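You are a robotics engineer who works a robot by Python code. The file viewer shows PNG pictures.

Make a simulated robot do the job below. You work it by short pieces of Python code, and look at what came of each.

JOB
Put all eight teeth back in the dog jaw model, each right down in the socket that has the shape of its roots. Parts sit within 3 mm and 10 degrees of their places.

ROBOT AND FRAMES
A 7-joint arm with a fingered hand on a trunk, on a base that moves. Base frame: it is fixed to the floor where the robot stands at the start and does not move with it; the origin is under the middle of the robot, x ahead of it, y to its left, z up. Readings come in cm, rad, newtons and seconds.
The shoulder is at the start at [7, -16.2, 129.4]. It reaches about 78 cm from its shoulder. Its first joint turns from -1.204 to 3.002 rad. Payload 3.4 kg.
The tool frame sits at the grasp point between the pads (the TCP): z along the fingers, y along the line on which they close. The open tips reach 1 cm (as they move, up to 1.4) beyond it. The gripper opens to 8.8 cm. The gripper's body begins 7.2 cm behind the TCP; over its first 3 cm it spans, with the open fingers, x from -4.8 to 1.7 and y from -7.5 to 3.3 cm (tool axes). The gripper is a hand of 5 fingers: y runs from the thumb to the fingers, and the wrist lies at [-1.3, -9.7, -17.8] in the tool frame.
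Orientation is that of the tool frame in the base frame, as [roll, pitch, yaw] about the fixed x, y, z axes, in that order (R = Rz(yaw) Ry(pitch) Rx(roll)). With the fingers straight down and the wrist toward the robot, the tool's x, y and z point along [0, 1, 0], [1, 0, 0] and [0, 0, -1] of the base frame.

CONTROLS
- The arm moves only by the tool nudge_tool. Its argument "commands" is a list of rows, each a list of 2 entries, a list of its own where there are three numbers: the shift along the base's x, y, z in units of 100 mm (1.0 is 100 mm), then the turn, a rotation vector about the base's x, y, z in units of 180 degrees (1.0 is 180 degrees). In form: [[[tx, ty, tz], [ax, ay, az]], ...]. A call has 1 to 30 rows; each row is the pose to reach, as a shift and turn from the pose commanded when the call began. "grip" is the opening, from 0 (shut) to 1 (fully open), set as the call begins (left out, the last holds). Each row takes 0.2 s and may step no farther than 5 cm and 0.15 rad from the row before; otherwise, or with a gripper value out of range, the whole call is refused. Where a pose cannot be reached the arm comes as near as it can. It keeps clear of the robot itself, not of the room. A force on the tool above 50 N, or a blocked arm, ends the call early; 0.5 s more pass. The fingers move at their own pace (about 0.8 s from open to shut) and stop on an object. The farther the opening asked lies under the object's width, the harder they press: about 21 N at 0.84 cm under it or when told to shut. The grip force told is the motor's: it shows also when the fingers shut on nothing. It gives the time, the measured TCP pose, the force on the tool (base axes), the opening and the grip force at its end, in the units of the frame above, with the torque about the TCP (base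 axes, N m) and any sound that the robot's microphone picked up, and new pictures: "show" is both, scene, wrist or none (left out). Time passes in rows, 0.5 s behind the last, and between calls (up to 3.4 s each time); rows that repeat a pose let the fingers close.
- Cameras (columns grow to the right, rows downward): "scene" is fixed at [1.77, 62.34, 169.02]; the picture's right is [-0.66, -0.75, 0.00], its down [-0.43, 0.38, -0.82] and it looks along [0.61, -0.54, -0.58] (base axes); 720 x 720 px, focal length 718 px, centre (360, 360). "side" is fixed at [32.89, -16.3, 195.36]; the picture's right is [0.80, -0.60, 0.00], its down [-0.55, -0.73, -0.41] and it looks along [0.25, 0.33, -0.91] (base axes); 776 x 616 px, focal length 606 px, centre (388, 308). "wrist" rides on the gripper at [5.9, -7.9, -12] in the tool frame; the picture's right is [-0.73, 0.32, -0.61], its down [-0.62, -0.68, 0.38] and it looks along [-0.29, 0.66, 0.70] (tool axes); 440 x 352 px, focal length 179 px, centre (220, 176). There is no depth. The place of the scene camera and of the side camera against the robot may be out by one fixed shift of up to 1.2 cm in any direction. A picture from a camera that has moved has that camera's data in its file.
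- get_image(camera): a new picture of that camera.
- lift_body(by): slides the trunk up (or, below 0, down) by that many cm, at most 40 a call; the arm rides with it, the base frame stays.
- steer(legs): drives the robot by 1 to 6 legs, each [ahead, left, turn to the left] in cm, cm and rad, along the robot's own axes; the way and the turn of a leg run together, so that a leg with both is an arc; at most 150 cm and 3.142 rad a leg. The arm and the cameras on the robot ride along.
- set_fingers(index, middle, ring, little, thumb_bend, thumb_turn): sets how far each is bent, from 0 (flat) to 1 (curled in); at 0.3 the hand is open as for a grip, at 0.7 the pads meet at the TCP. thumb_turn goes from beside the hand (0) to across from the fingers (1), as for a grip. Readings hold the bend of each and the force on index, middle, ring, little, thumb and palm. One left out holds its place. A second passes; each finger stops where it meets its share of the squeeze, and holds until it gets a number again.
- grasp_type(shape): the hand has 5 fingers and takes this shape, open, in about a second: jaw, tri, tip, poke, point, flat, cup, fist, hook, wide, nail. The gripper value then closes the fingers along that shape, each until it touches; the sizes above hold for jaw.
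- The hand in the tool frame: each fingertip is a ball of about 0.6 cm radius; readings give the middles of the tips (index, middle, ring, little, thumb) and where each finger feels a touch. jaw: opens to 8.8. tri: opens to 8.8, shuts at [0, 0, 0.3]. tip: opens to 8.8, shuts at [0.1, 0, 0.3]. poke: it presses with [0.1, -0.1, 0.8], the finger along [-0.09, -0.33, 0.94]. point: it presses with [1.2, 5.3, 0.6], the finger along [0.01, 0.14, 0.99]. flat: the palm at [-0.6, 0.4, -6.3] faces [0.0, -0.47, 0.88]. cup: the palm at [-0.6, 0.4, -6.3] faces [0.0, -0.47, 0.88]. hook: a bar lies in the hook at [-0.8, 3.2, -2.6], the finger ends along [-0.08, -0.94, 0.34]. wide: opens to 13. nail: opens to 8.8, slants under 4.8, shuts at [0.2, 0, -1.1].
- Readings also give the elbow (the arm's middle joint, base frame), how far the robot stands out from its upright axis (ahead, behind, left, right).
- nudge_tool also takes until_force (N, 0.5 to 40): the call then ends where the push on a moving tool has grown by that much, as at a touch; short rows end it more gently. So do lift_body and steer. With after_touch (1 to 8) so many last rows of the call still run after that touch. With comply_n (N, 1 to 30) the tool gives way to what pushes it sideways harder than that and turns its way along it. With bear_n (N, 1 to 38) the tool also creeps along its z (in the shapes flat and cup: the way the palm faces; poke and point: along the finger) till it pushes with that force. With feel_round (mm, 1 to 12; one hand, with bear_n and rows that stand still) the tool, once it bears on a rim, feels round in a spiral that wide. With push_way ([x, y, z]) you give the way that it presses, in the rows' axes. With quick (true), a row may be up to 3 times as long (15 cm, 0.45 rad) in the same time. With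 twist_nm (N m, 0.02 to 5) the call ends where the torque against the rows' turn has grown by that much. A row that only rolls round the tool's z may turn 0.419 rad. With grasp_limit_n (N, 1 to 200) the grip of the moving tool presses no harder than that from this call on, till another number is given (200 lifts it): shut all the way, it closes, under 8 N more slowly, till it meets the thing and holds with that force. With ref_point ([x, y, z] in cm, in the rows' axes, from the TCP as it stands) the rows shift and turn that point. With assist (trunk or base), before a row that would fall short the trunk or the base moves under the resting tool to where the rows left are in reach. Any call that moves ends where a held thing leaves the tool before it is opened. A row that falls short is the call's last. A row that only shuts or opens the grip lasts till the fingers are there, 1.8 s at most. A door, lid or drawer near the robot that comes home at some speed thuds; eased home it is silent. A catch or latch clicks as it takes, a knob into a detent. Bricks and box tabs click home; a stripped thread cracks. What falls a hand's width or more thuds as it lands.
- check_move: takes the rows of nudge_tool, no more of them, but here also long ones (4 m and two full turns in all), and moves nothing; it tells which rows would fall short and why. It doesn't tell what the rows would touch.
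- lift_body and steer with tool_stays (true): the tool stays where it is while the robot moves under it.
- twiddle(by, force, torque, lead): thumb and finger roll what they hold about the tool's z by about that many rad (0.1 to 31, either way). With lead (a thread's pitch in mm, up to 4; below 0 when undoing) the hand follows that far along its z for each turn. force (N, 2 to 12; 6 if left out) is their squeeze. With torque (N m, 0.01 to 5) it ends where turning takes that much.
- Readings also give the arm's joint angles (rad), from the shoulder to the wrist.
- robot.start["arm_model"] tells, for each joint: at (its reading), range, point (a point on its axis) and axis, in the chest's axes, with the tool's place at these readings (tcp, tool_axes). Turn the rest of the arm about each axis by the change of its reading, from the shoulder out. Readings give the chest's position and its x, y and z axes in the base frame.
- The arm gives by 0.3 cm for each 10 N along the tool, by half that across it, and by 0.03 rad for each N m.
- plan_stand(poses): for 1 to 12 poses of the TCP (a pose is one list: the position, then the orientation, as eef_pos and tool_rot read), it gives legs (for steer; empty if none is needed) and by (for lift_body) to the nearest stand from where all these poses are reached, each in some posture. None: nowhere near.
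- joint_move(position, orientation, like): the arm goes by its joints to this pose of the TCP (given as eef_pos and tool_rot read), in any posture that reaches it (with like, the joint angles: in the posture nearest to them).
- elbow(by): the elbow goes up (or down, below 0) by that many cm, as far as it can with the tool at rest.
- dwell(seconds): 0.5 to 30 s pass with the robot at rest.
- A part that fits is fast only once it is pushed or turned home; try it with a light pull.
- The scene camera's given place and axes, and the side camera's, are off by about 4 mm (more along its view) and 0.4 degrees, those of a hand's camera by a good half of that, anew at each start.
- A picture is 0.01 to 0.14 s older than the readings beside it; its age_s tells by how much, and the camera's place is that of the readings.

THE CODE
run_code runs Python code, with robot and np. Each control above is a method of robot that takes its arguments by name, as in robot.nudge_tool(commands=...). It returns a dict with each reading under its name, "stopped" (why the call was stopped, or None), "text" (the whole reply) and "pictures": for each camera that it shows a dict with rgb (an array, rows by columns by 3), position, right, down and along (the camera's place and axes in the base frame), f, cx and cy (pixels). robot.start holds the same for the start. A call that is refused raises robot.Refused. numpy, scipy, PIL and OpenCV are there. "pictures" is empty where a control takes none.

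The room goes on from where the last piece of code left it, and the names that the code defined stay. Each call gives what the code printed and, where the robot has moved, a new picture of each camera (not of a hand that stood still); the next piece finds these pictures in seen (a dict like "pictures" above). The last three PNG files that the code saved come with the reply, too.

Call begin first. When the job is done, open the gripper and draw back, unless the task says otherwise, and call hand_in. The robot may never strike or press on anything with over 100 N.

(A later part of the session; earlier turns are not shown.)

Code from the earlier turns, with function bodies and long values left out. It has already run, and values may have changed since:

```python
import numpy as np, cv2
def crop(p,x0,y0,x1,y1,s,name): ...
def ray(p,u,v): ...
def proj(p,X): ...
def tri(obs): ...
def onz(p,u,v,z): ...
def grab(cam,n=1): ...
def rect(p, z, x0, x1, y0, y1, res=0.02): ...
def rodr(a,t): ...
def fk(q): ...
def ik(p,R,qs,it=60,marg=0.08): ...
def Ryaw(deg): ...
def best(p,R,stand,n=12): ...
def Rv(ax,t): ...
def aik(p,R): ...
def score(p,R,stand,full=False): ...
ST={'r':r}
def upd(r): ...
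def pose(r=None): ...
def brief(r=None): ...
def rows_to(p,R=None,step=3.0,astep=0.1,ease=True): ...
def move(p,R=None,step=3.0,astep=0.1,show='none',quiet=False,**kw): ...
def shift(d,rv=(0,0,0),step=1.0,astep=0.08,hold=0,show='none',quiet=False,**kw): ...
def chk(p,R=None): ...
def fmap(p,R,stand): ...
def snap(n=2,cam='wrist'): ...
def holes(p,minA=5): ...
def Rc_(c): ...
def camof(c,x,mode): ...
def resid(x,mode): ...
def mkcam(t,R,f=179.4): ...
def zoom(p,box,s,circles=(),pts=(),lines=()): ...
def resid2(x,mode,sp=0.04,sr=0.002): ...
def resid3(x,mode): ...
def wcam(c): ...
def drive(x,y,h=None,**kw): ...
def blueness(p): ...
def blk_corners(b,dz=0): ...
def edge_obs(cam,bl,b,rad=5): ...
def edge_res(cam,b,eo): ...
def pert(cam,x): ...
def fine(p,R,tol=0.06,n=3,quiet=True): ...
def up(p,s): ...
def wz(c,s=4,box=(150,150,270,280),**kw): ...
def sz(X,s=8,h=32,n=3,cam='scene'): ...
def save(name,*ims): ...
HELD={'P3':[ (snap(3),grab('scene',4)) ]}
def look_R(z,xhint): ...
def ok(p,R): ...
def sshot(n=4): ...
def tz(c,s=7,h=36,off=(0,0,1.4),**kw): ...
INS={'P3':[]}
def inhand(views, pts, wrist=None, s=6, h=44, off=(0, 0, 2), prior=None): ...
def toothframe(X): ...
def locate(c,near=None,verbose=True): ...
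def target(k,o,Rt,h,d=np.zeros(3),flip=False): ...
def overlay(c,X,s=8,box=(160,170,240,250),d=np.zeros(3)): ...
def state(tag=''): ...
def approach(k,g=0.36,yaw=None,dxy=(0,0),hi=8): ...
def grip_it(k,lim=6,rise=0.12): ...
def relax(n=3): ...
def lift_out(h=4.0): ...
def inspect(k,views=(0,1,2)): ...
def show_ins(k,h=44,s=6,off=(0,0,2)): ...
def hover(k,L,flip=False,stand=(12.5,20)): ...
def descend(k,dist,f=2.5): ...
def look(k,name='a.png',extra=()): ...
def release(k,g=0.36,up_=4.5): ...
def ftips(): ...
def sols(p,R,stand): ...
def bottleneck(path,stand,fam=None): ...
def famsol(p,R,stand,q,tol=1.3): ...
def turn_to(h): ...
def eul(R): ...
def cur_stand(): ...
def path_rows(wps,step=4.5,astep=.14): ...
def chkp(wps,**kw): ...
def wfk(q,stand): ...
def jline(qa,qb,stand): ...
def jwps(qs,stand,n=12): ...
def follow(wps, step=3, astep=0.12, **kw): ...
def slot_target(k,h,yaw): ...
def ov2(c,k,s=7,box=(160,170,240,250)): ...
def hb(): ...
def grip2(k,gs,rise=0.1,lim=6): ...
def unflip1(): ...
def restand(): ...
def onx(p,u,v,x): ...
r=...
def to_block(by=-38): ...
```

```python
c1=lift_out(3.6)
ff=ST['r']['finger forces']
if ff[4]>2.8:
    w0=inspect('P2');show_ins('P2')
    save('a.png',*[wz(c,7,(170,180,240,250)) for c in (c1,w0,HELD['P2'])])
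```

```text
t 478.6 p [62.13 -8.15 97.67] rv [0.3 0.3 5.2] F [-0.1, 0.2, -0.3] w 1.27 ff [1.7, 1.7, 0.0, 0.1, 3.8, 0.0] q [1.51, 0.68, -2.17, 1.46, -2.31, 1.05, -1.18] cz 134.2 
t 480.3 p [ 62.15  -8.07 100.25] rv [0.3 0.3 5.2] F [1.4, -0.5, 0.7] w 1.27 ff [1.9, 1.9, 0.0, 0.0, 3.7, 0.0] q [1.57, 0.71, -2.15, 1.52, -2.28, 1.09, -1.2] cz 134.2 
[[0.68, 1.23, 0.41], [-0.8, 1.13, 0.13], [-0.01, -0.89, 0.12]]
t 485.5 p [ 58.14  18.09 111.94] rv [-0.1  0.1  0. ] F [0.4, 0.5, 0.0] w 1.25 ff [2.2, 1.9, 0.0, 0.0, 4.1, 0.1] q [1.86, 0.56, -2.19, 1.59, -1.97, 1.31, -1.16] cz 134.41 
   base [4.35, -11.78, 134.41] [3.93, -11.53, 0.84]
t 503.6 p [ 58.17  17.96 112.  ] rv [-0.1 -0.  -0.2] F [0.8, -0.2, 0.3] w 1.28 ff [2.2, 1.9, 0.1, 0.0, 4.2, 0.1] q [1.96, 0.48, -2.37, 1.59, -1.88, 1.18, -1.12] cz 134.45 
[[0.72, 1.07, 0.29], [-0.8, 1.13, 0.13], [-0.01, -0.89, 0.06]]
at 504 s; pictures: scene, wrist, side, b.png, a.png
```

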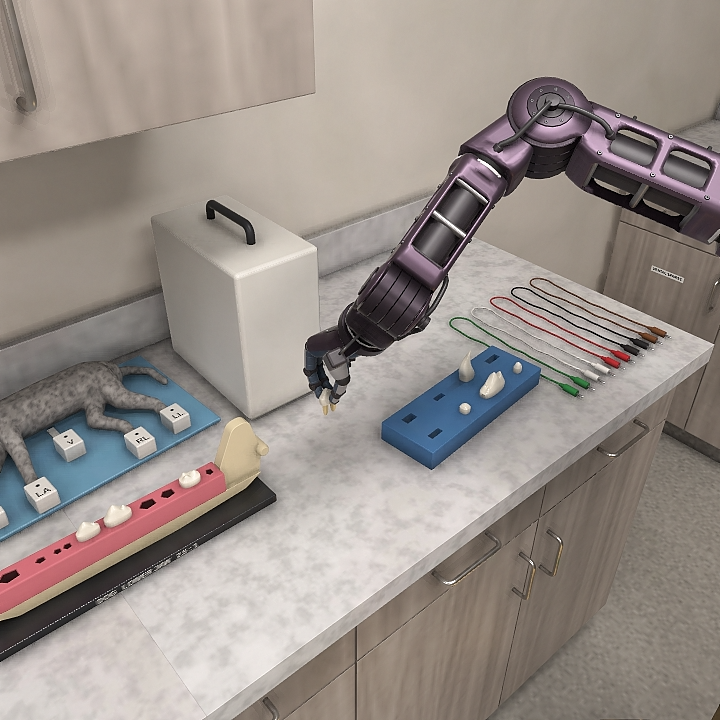

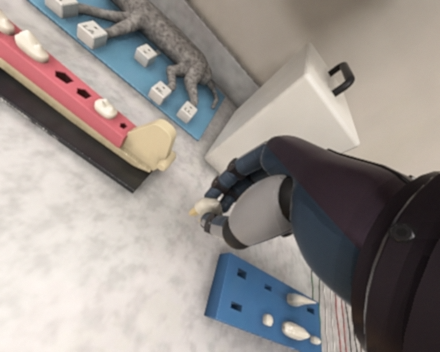

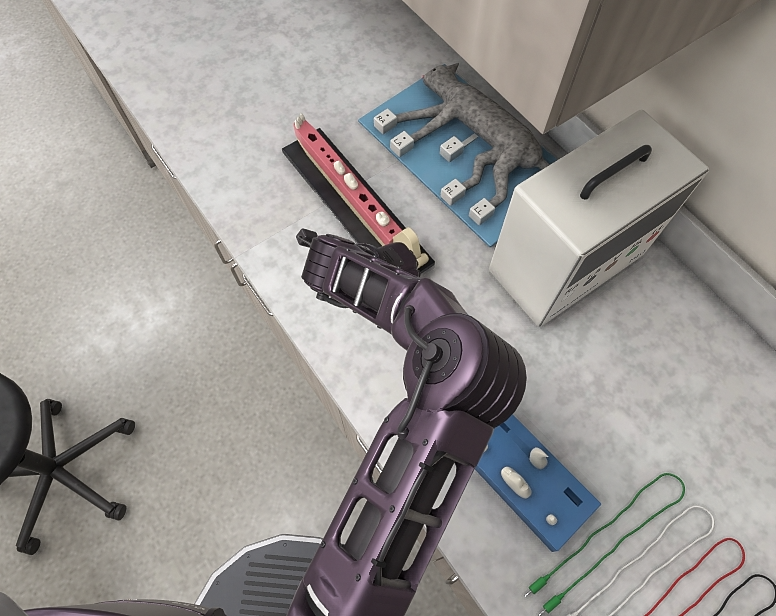

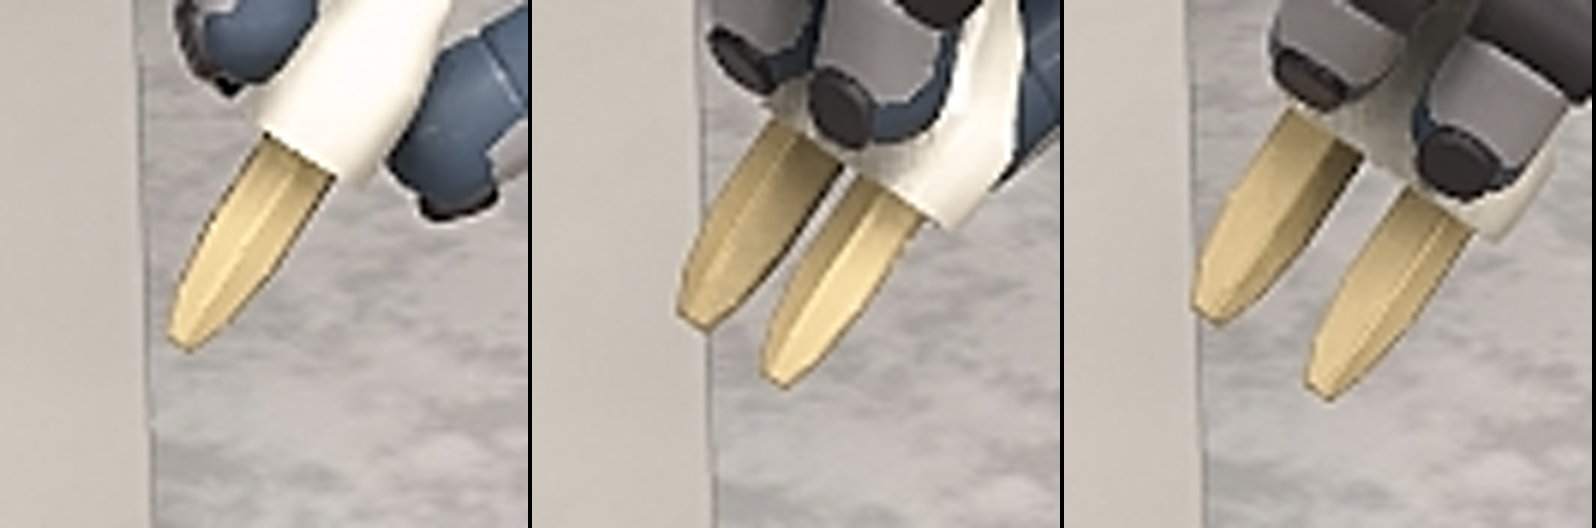

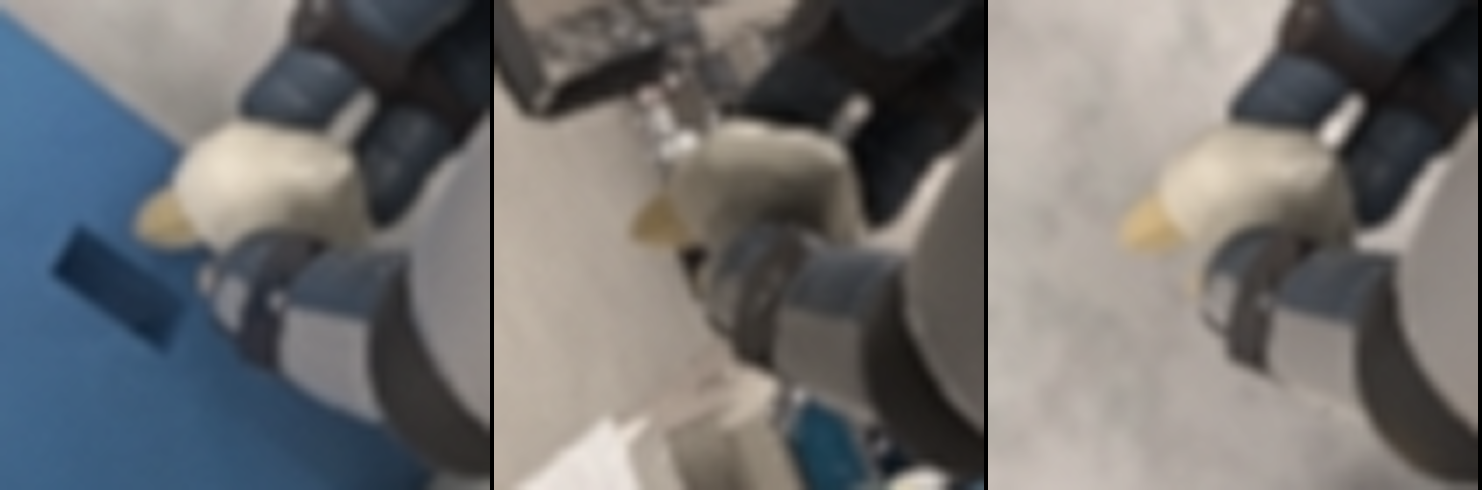

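```python
pts={'ft':{0:(181,343),1:(244,382),2:(257,392)},'rt':{1:(163,322),2:(144,315)},
     'fb':{0:(300,154),1:(360,194),2:(379,209)},'rb':{1:(276,139),2:(265,130)}}
X=inhand(INS['P2'],pts,wrist={'ft':np.array([189.9,213.1])},prior=(np.array([-3.3,-1.5]),2.5))
o,Rt=toothframe(X)
hover('P2',1.95,stand=(12.5,24))
```

```text
cost 2.4 g [-3.5 -0.3] dv [-0.5 -0.1  1.1  0.4 -0.7 -0.1]
   ft [0.73 0.13 2.88] wrist px [189.7 213.2]
   rt [-0.52  0.02  2.84] wrist px [199.6 221.4]
   fb [0.76 0.14 0.93] wrist px [200.7 207.4]
   rb [-0.48  0.1   0.87] wrist px [211.6 215.7]
root length 1.96 spacing 1.25
origin [0.14 0.12 0.9 ] rotvec deg (tool) [ 1.3 -1.   3.4]
t 506.4 p [ 66.54  54.39 111.96] rv [-0.1  0.1  0.1] F [-0.5, 0.7, -0.3] w 1.02 ff [2.1, 2.8, 0.0, 0.1, 4.8, 0.1] q [1.96, 0.48, -2.37, 1.58, -1.87, 1.18, -1.12] cz 134.33 
   base [12.87, 24.29, 134.33] [12.41, 24.0, 0.842]
t 507.7 p [ 68.91  51.19 105.28] rv [ 1.1 -1.   2.3] F [0.1, -0.1, -0.6] w 0.89 ff [1.9, 3.2, 0.0, 0.0, 5.0, 0.0] q [1.73, 0.63, -2.26, 1.59, -2.17, 1.16, -1.09] cz 134.95 
holes [(0, 0.03, 0.05), (1, 0.03, 0.04), (2, 0.05, 0.04), (3, 0.06, 0.03), (8, 0.04, 0.01), (9, 0.04, -0.03)]
t 511.9 p [ 68.8   51.52 102.57] rv [ 1.1 -1.4  2.3] F [0.2, 0.4, -0.6] w 0.98 ff [1.0, 2.7, 0.0, 0.0, 3.7, 0.1] q [1.68, 0.61, -2.27, 1.56, -2.2, 1.14, -1.06] cz 134.1 
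holes [(0, -0.06, 0.0), (1, -0.06, 0.01), (8, -0.05, 0.03), (9, -0.05, 0.03)]
 base pt [ 68.94  51.68 101.68] h 2.38 meanF [0.59, -0.06, -0.19] tips [[0.73, 0.95, 0.28], [-0.77, 0.89, 0.28], [0.03, -0.98, 0.24]] sound None
at 512 s; pictures: scene, wrist, side, a.png
```

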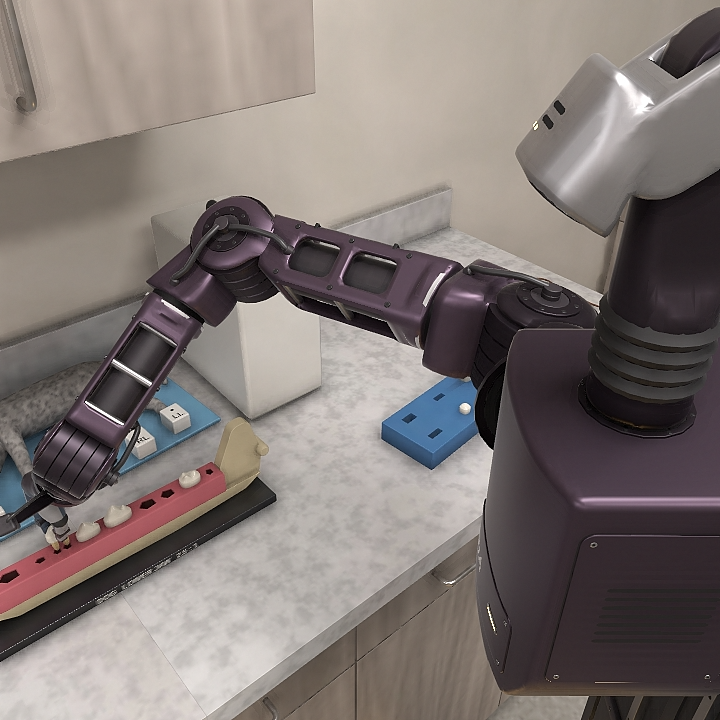

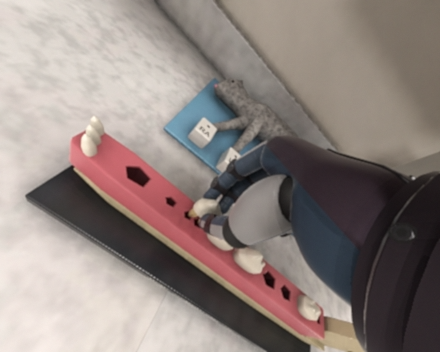

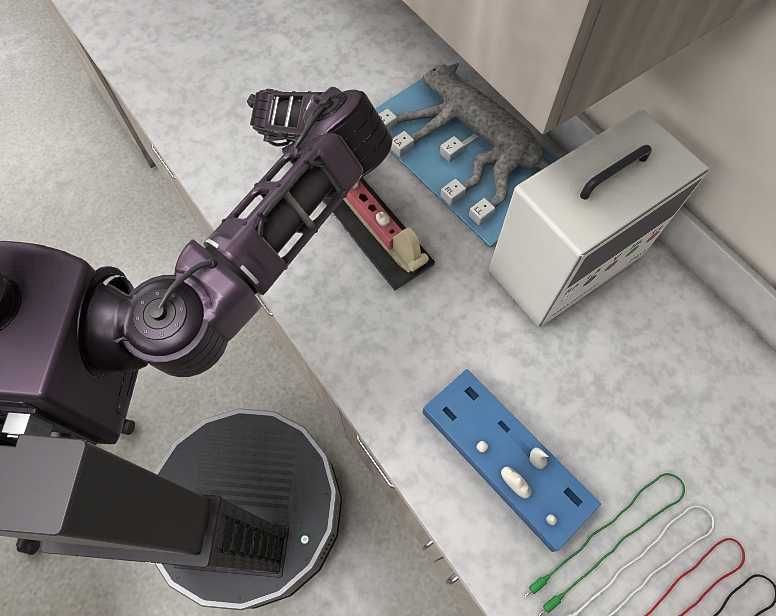

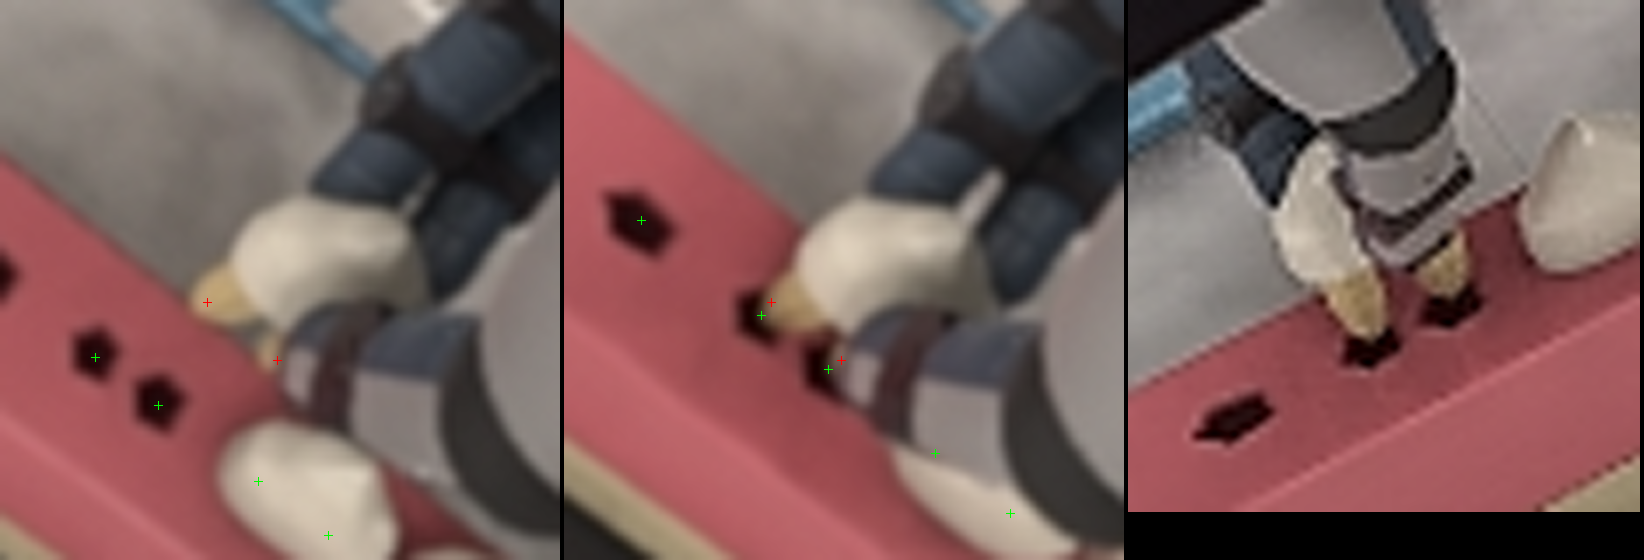

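```python
shift([0,-0.04,0],quiet=True)
r=descend('P2',1.4);look('P2','a.png')
if not r['stopped']:
    r=descend('P2',1.4,3.0);look('P2','b.png')
```

```text
t 517.8 p [ 68.68  51.43 101.21] rv [ 1.1 -1.4  2.3] F [0.4, 0.2, 0.9] w 0.88 ff [1.3, 2.3, 0.0, 0.0, 3.1, 0.0] q [1.67, 0.61, -2.25, 1.56, -2.21, 1.15, -1.06] cz 132.98 
 base pt [ 68.82  51.59 100.32] h 1.02 meanF [0.19, 0.19, 0.29] tips [[0.69, 1.11, 0.37], [-0.67, 1.05, 0.33], [0.03, -0.98, 0.24]] sound None
t 522.4 p [ 68.88  51.28 100.38] rv [ 0.9 -1.5  2.2] F [0.3, 1.3, 0.8] w 0.77 ff [2.5, 3.1, 0.1, 0.0, 4.8, 0.0] q [1.65, 0.61, -2.25, 1.54, -2.22, 1.14, -1.05] cz 132.98 STOP:stopped in row 21: the force on the tool changed by as much as was asked; the commanded pose now lies on the row's line, as far along as the tool got
 base pt [69.02 51.44 99.49] h 0.19 meanF None tips [[0.69, 1.11, 0.37], [-0.67, 1.05, 0.33], [-0.02, -0.88, 0.17]] sound None
at 522 s; pictures: scene, wrist, side, a.png, b.png
```

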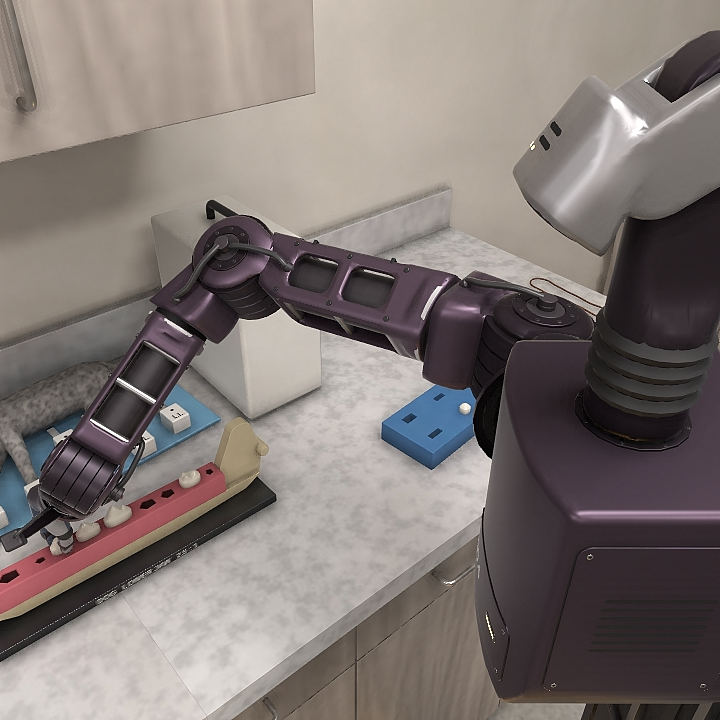

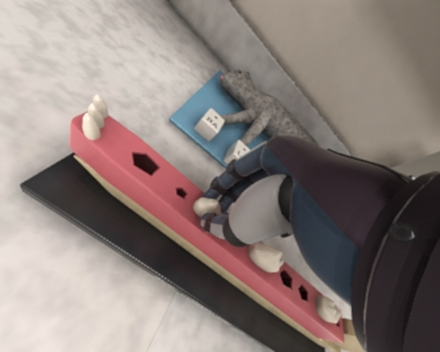

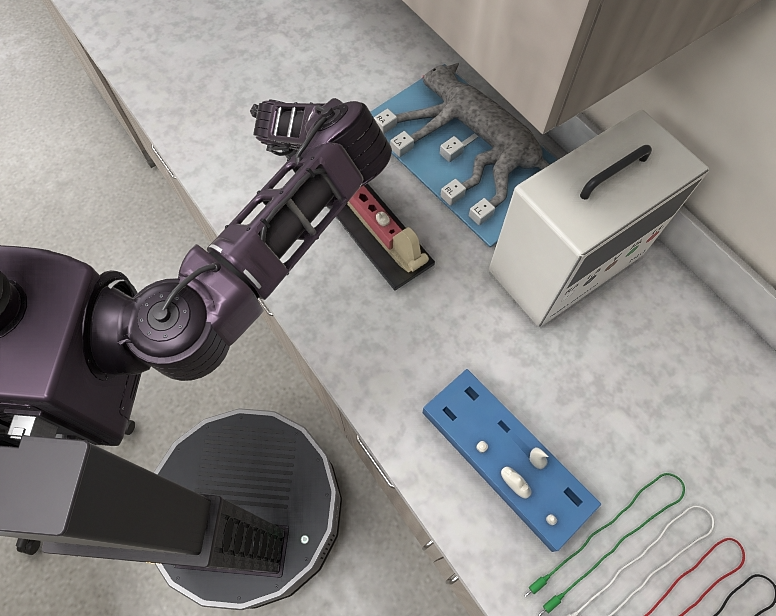

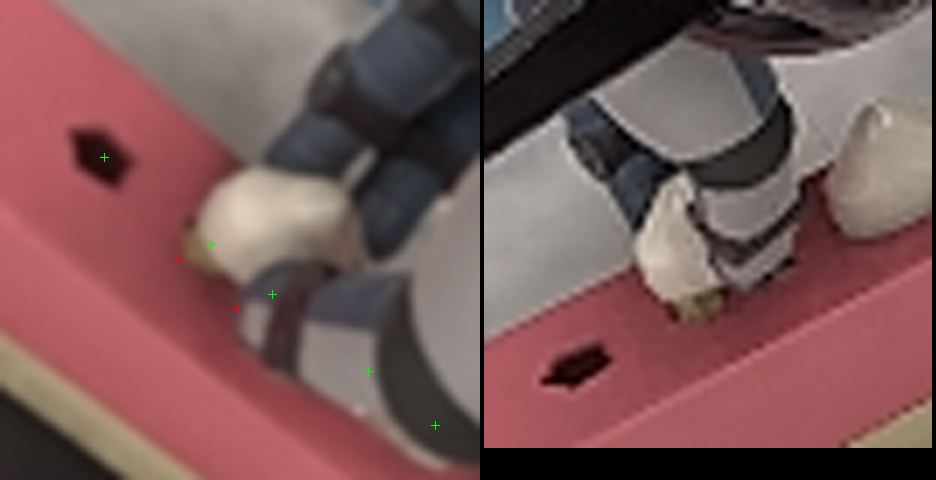

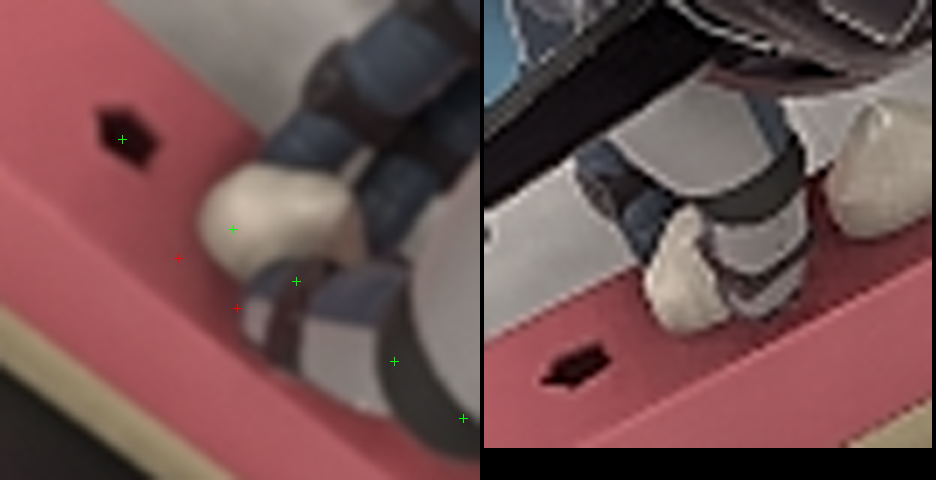

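```python
save('c.png',*release('P2',0.32))
to_block(-48)
approach('P1',0.32,dxy=(0.03,0))
save('a.png',*grip2('P1',(0.2,0.13,0.07),rise=0.06))
```

```text
t 526.5 p [ 68.76  51.45 104.73] rv [ 0.9 -1.5  2.3] F [-0.2, 0.1, 0.7] w 2.75 ff [0.0, 0.0, 0.0, 0.1, 0.0, 0.1] q [1.74, 0.64, -2.23, 1.61, -2.16, 1.2, -1.11] cz 132.98 
t 532.9 p [ 58.66 -18.83 111.89] rv [-0.1  0.1  0.4] F [0.4, -0.8, 0.7] w 2.75 ff [0.1, 0.0, 0.0, 0.0, 0.0, 0.1] q [1.92, 0.63, -2.2, 1.7, -1.98, 1.34, -1.15] cz 132.89 
   base [5.31, -47.14, 132.89] [5.3, -47.25, 0.848]
t 538.9 p [ 58.23 -23.48  97.05] rv [-0.2  0.1  4.7] F [-0.8, 0.3, 0.3] w 2.75 ff [0.1, 0.0, 0.1, 0.0, 0.0, 0.0] q [1.61, 0.68, -2.3, 1.71, -2.34, 1.16, -0.95] cz 132.89 
t 541.6 p [ 58.2  -23.56  96.57] rv [-0.2  0.1  4.7] F [0.1, 0.2, 1.0] w 2.81 ff [0.0, 0.0, 0.0, 0.0, 0.0, 0.1] q [1.6, 0.68, -2.3, 1.7, -2.35, 1.15, -0.95] cz 132.89 STOP:stopped in row 11: the force on the tool changed by as much as was asked; the commanded pose now lies on the row's line, as far along as the tool got
t 542.1 p [ 58.16 -23.56  96.62] rv [-0.2  0.   4.6] F [-0.2, -0.3, 0.2] w 2.82 ff [0.0, 0.0, 0.1, 0.0, 0.1, 0.1] q [1.6, 0.68, -2.3, 1.7, -2.35, 1.15, -0.95] cz 132.89 
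t 543.5 p [ 58.17 -23.57  96.62] rv [-0.2  0.   4.6] F [0.5, 0.0, 0.1] w 1.87 ff [0.0, 0.1, 0.0, 0.0, 0.0, 0.0] q [1.6, 0.68, -2.3, 1.7, -2.35, 1.15, -0.95] cz 132.89 
   tips [[0.77, 1.5, 0.26], [-0.71, 1.47, 0.29], [0.09, -1.62, 0.21]] meanF [-0.05, 0.0, 0.09]
t 546.1 p [ 58.17 -23.58  96.64] rv [-0.2  0.   4.6] F [-0.7, -0.5, 0.7] w 1.1 ff [0.3, 0.4, 0.1, 0.0, 0.3, 0.1] q [1.6, 0.68, -2.3, 1.7, -2.35, 1.15, -0.95] cz 132.89 
   tips [[0.62, 1.06, 0.25], [-0.7, 1.01, 0.26], [-0.01, -1.14, 0.17]] meanF [0.14, -0.03, 0.29]
t 547.2 p [ 58.16 -23.57  96.62] rv [-0.2  0.   4.8] F [-0.4, -0.8, -0.6] w 0.83 ff [1.9, 1.4, 0.0, 0.0, 3.1, 0.0] q [1.6, 0.68, -2.3, 1.7, -2.35, 1.15, -0.95] cz 132.89 
   tips [[0.68, 1.0, 0.28], [-0.75, 0.85, 0.27], [0.06, -1.02, 0.24]] meanF [-0.01, -0.25, 0.17]
at 547 s; pictures: scene, wrist, side, c.png, a.png
```

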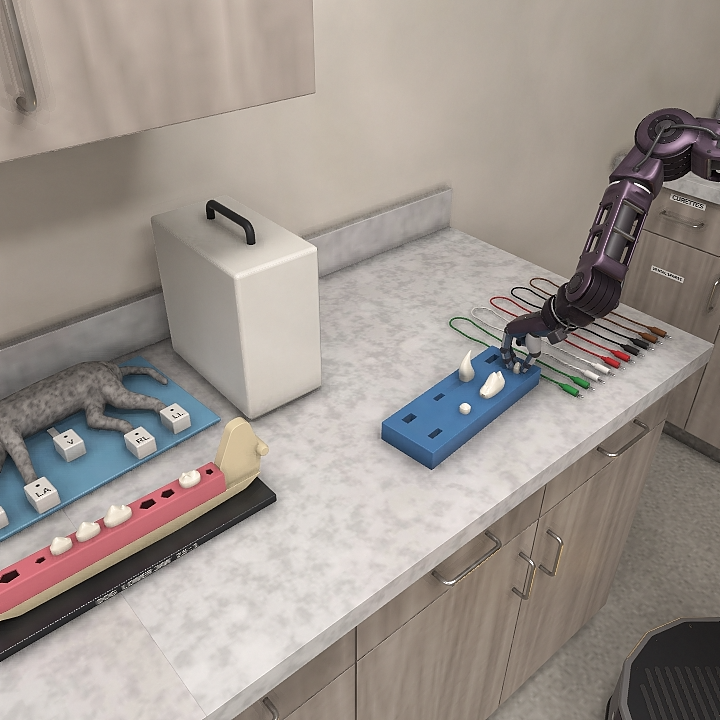

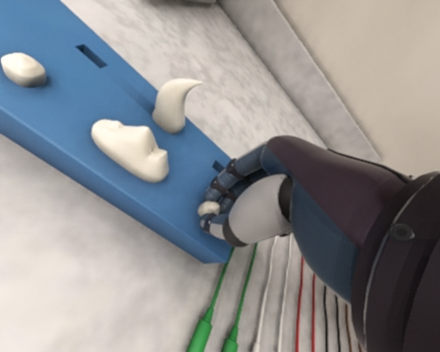

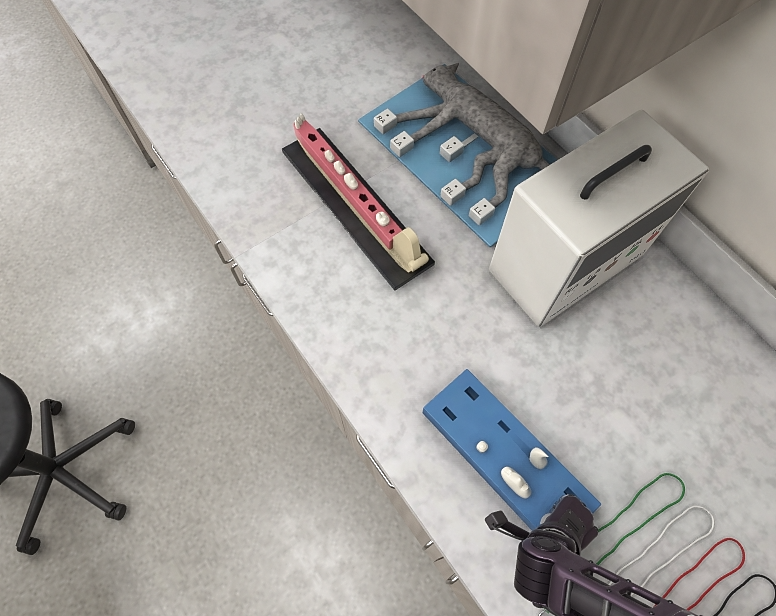

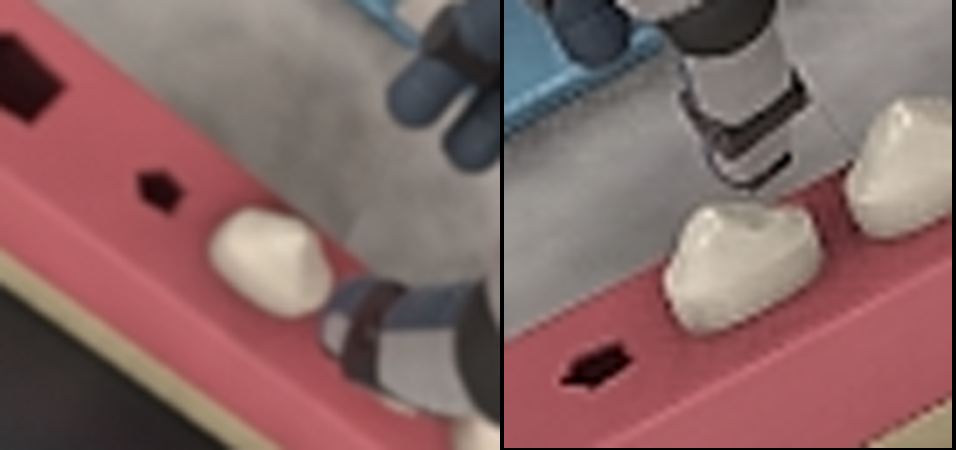

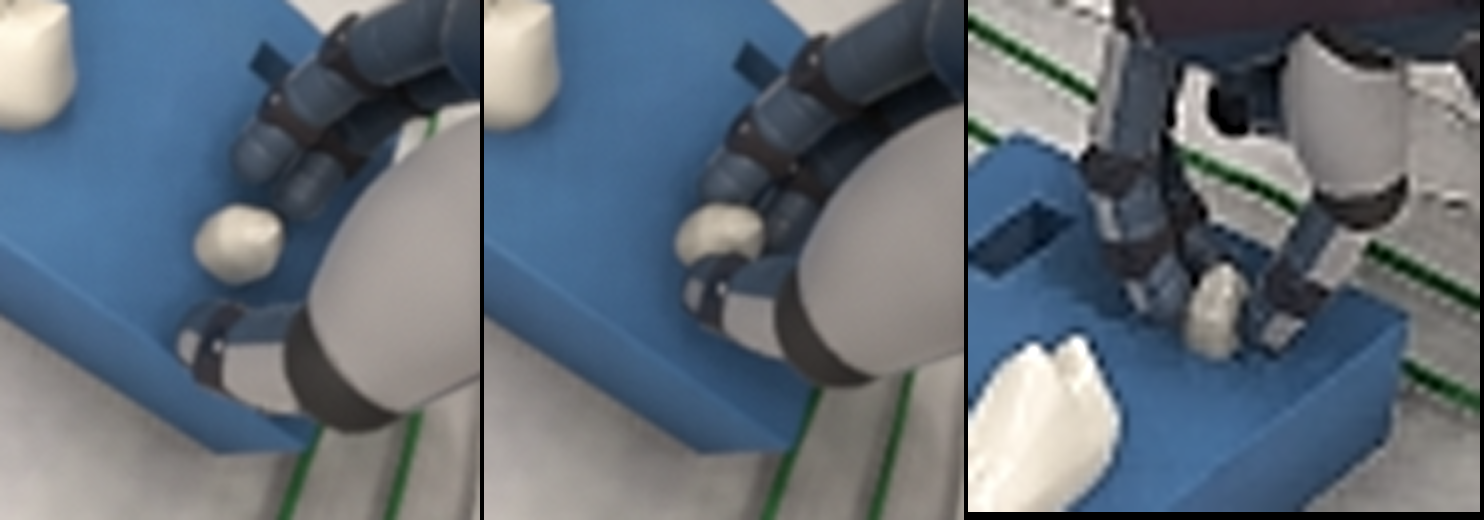

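```python
shift([0,0,0],grip=0.03,hold=4,grasp_limit_n=5);ftips()
c1=lift_out(3.3)
upd(robot.dwell(seconds=8));brief();ftips();c2=snap(2)
save('a.png',wz(c1,7,(170,180,240,250)),wz(c2,7,(170,180,240,250)),sz(pose()[0]-[0,0,1.5],12,20,n=6))
```

```text
t 548.4 p [ 58.17 -23.57  96.62] rv [-0.2  0.   4.8] F [-0.4, -0.7, -0.8] w 0.88 ff [2.0, 1.6, 0.1, 0.0, 3.4, 0.0] q [1.6, 0.68, -2.3, 1.7, -2.35, 1.15, -0.95] cz 132.89 
   tips [[0.68, 1.0, 0.28], [-0.75, 0.85, 0.27], [0.06, -1.02, 0.24]] meanF [0.03, -0.03, 0.11]
t 549.8 p [ 58.26 -23.56  97.58] rv [-0.1  0.   4.7] F [0.3, -0.9, -1.0] w 0.88 ff [2.0, 1.4, 0.0, 0.0, 3.5, 0.0] q [1.62, 0.69, -2.29, 1.72, -2.33, 1.17, -0.96] cz 132.89 
t 551.2 p [ 58.25 -23.55 100.01] rv [-0.1 -0.   4.7] F [0.1, -0.2, 0.7] w 0.88 ff [2.0, 1.5, 0.0, 0.0, 3.4, 0.1] q [1.68, 0.72, -2.28, 1.77, -2.3, 1.2, -0.99] cz 132.89 
[[0.68, 1.0, 0.28], [-0.75, 0.85, 0.27], [0.06, -1.02, 0.24]]
t 559.2 p [ 58.26 -23.55 100.03] rv [-0.1  0.   4.7] F [0.5, -0.5, 0.5] w 0.78 ff [1.9, 1.5, 0.0, 0.0, 2.8, 0.0] q [1.68, 0.72, -2.28, 1.77, -2.3, 1.2, -0.99] cz 132.89 
   tips [[0.68, 1.0, 0.28], [-0.75, 0.85, 0.27], [0.06, -1.02, 0.24]] meanF [0.0, -0.05, 0.01]
at 559 s; pictures: scene, wrist, side, a.png
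```

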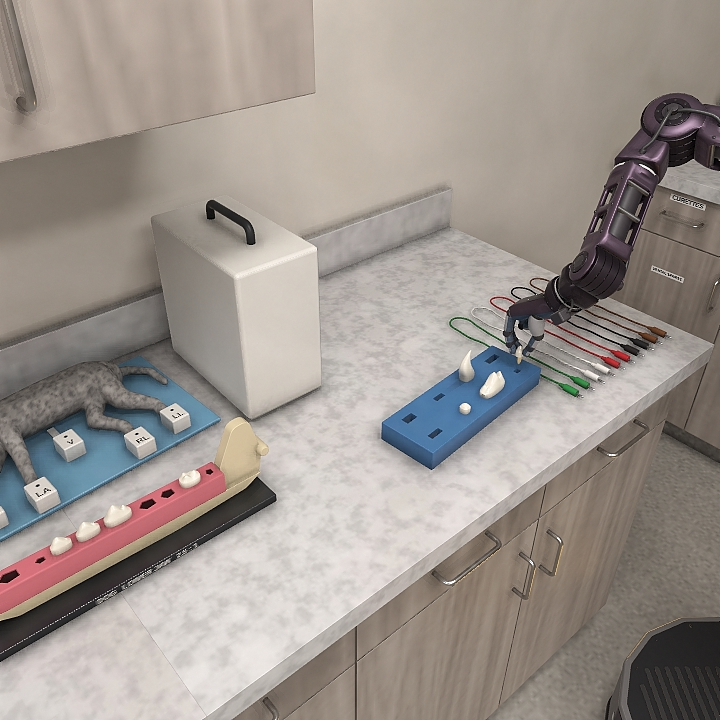

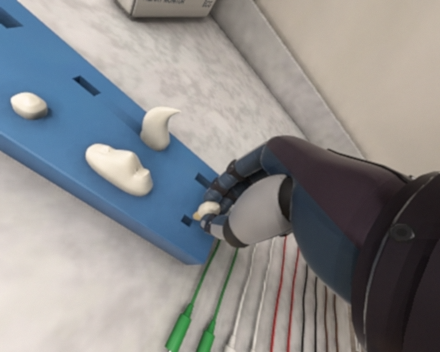

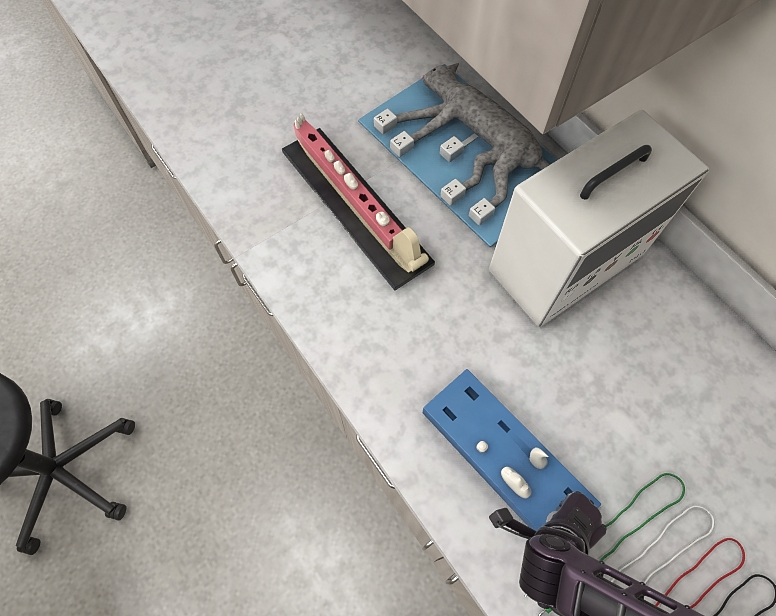

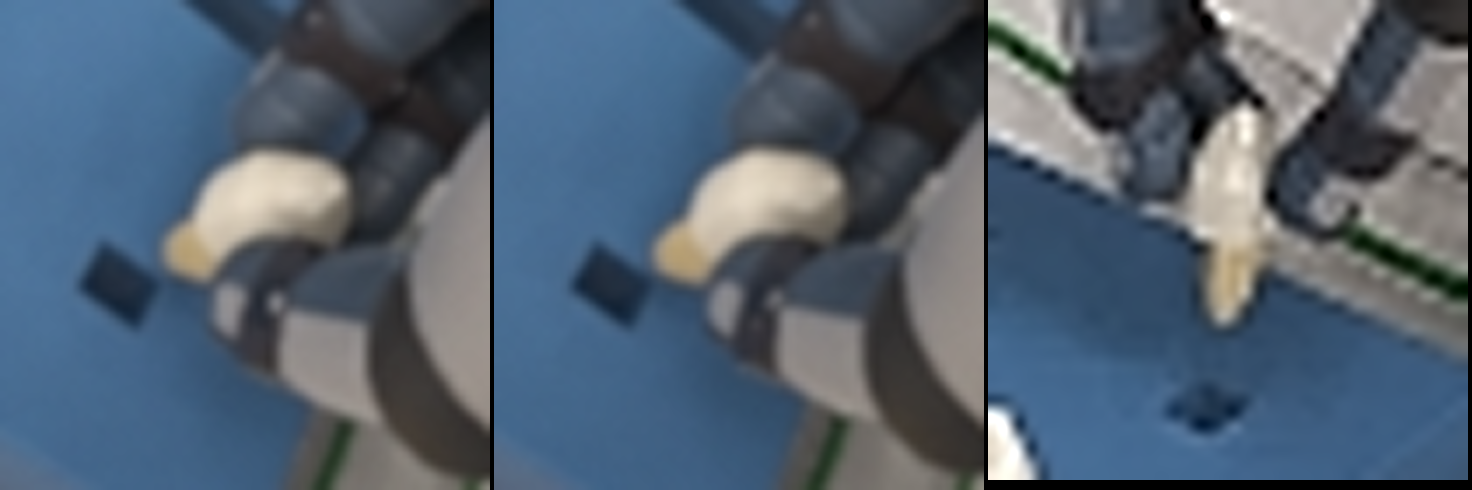

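```python
def tshift(a,b_,box=(192,200,222,216)):
    x0,y0,x1,y1=box
    def cen(c):
        im=c['f32'][198:224,188:224];w=np.clip((im[...,0]-im[...,2]-2)/10,0,1)*np.clip((im[...,0]-125)/25,0,1);yy,xx=np.indices(w.shape);return np.array([(w*xx).sum(),(w*yy).sum()])/w.sum()
    return (cen(b_)-cen(a)).round(2)
print(tshift(c1,c2))
for i in range(2):
    upd(robot.dwell(seconds=10));brief();c3=snap(3);print(tshift(c1,c3),ST['r']['finger_force'])
save('a.png',wz(c1,7,(170,180,240,250)),wz(c3,7,(170,180,240,250)))
```

```text
[-0.29  0.13]
t 569.2 p [ 58.26 -23.55 100.03] rv [-0.1  0.   4.7] F [0.2, 0.9, 0.6] w 0.74 ff [1.4, 1.8, 0.0, 0.0, 2.6, 0.0] q [1.68, 0.72, -2.28, 1.77, -2.3, 1.2, -0.99] cz 132.89 
[-0.49  0.41] 4.1
t 579.2 p [ 58.26 -23.55 100.03] rv [-0.1  0.   4.7] F [0.5, -0.4, 0.1] w 0.56 ff [1.8, 1.4, 0.0, 0.0, 2.8, 0.1] q [1.68, 0.72, -2.28, 1.77, -2.3, 1.2, -0.99] cz 132.89 
[-0.22  0.51] 3.4
at 579 s; pictures: scene, wrist, side, a.png
```

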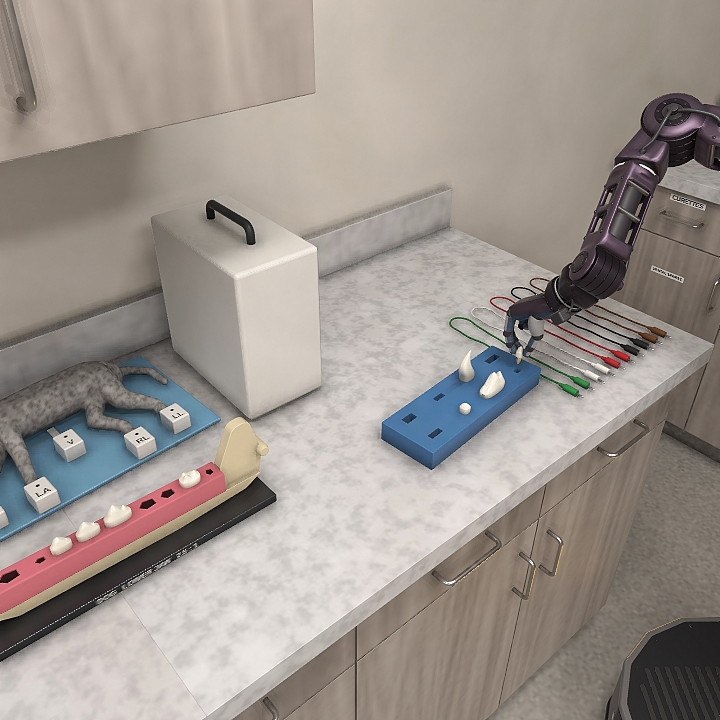

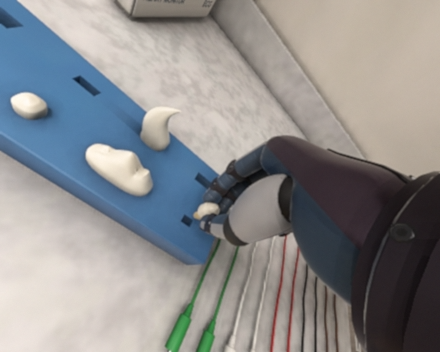

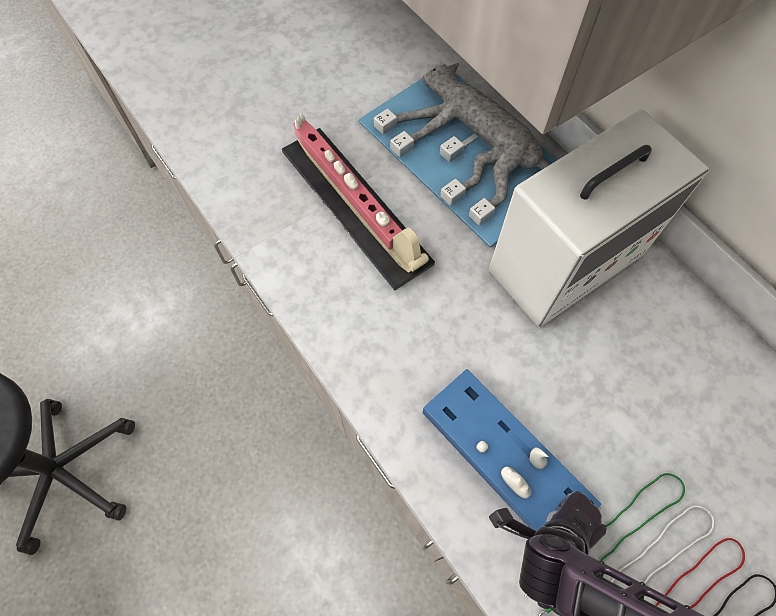

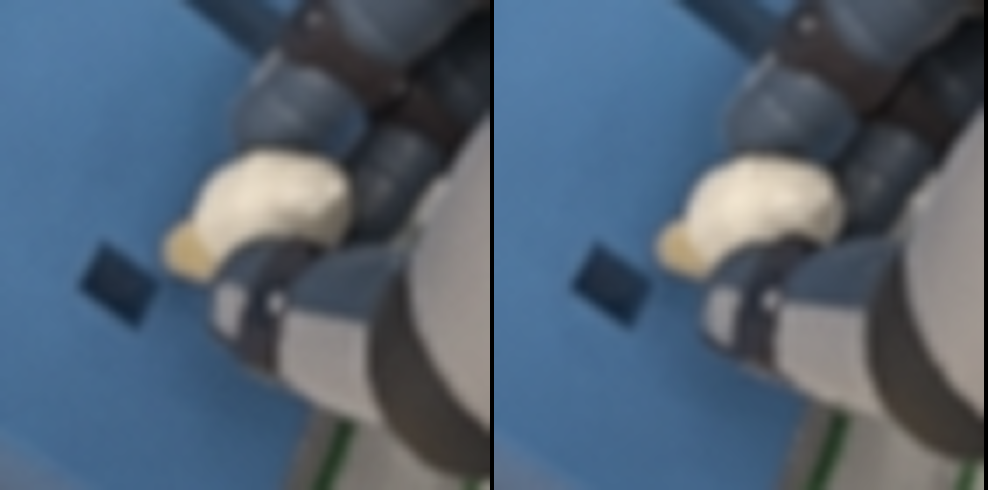

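```python
w0=inspect('P1');show_ins('P1')
save('a.png',*[wz(c,7,(170,180,240,250)) for c in (c3,w0,HELD['P1'])])
```

```text
t 585.0 p [ 57.93  18.41 111.88] rv [ 0.1 -0.   0.2] F [-0.3, 0.1, -0.5] w 0.77 ff [1.7, 1.6, 0.0, 0.1, 2.8, 0.0] q [1.92, 0.57, -2.22, 1.66, -1.94, 1.32, -1.13] cz 132.92 
   base [5.11, -11.27, 132.92] [4.95, -11.69, 0.855]
t 603.5 p [ 57.83  18.26 111.92] rv [-0.2  0.  -0.3] F [-0.6, 0.6, -0.1] w 0.5 ff [1.9, 1.2, 0.1, 0.0, 2.7, 0.0] q [2.01, 0.5, -2.38, 1.65, -1.86, 1.22, -1.09] cz 132.8 
[[0.76, 1.04, 0.39], [-0.64, 0.77, 0.35], [0.0, -0.96, 0.34]]
at 603 s; pictures: scene, wrist, side, b.png, a.png
```

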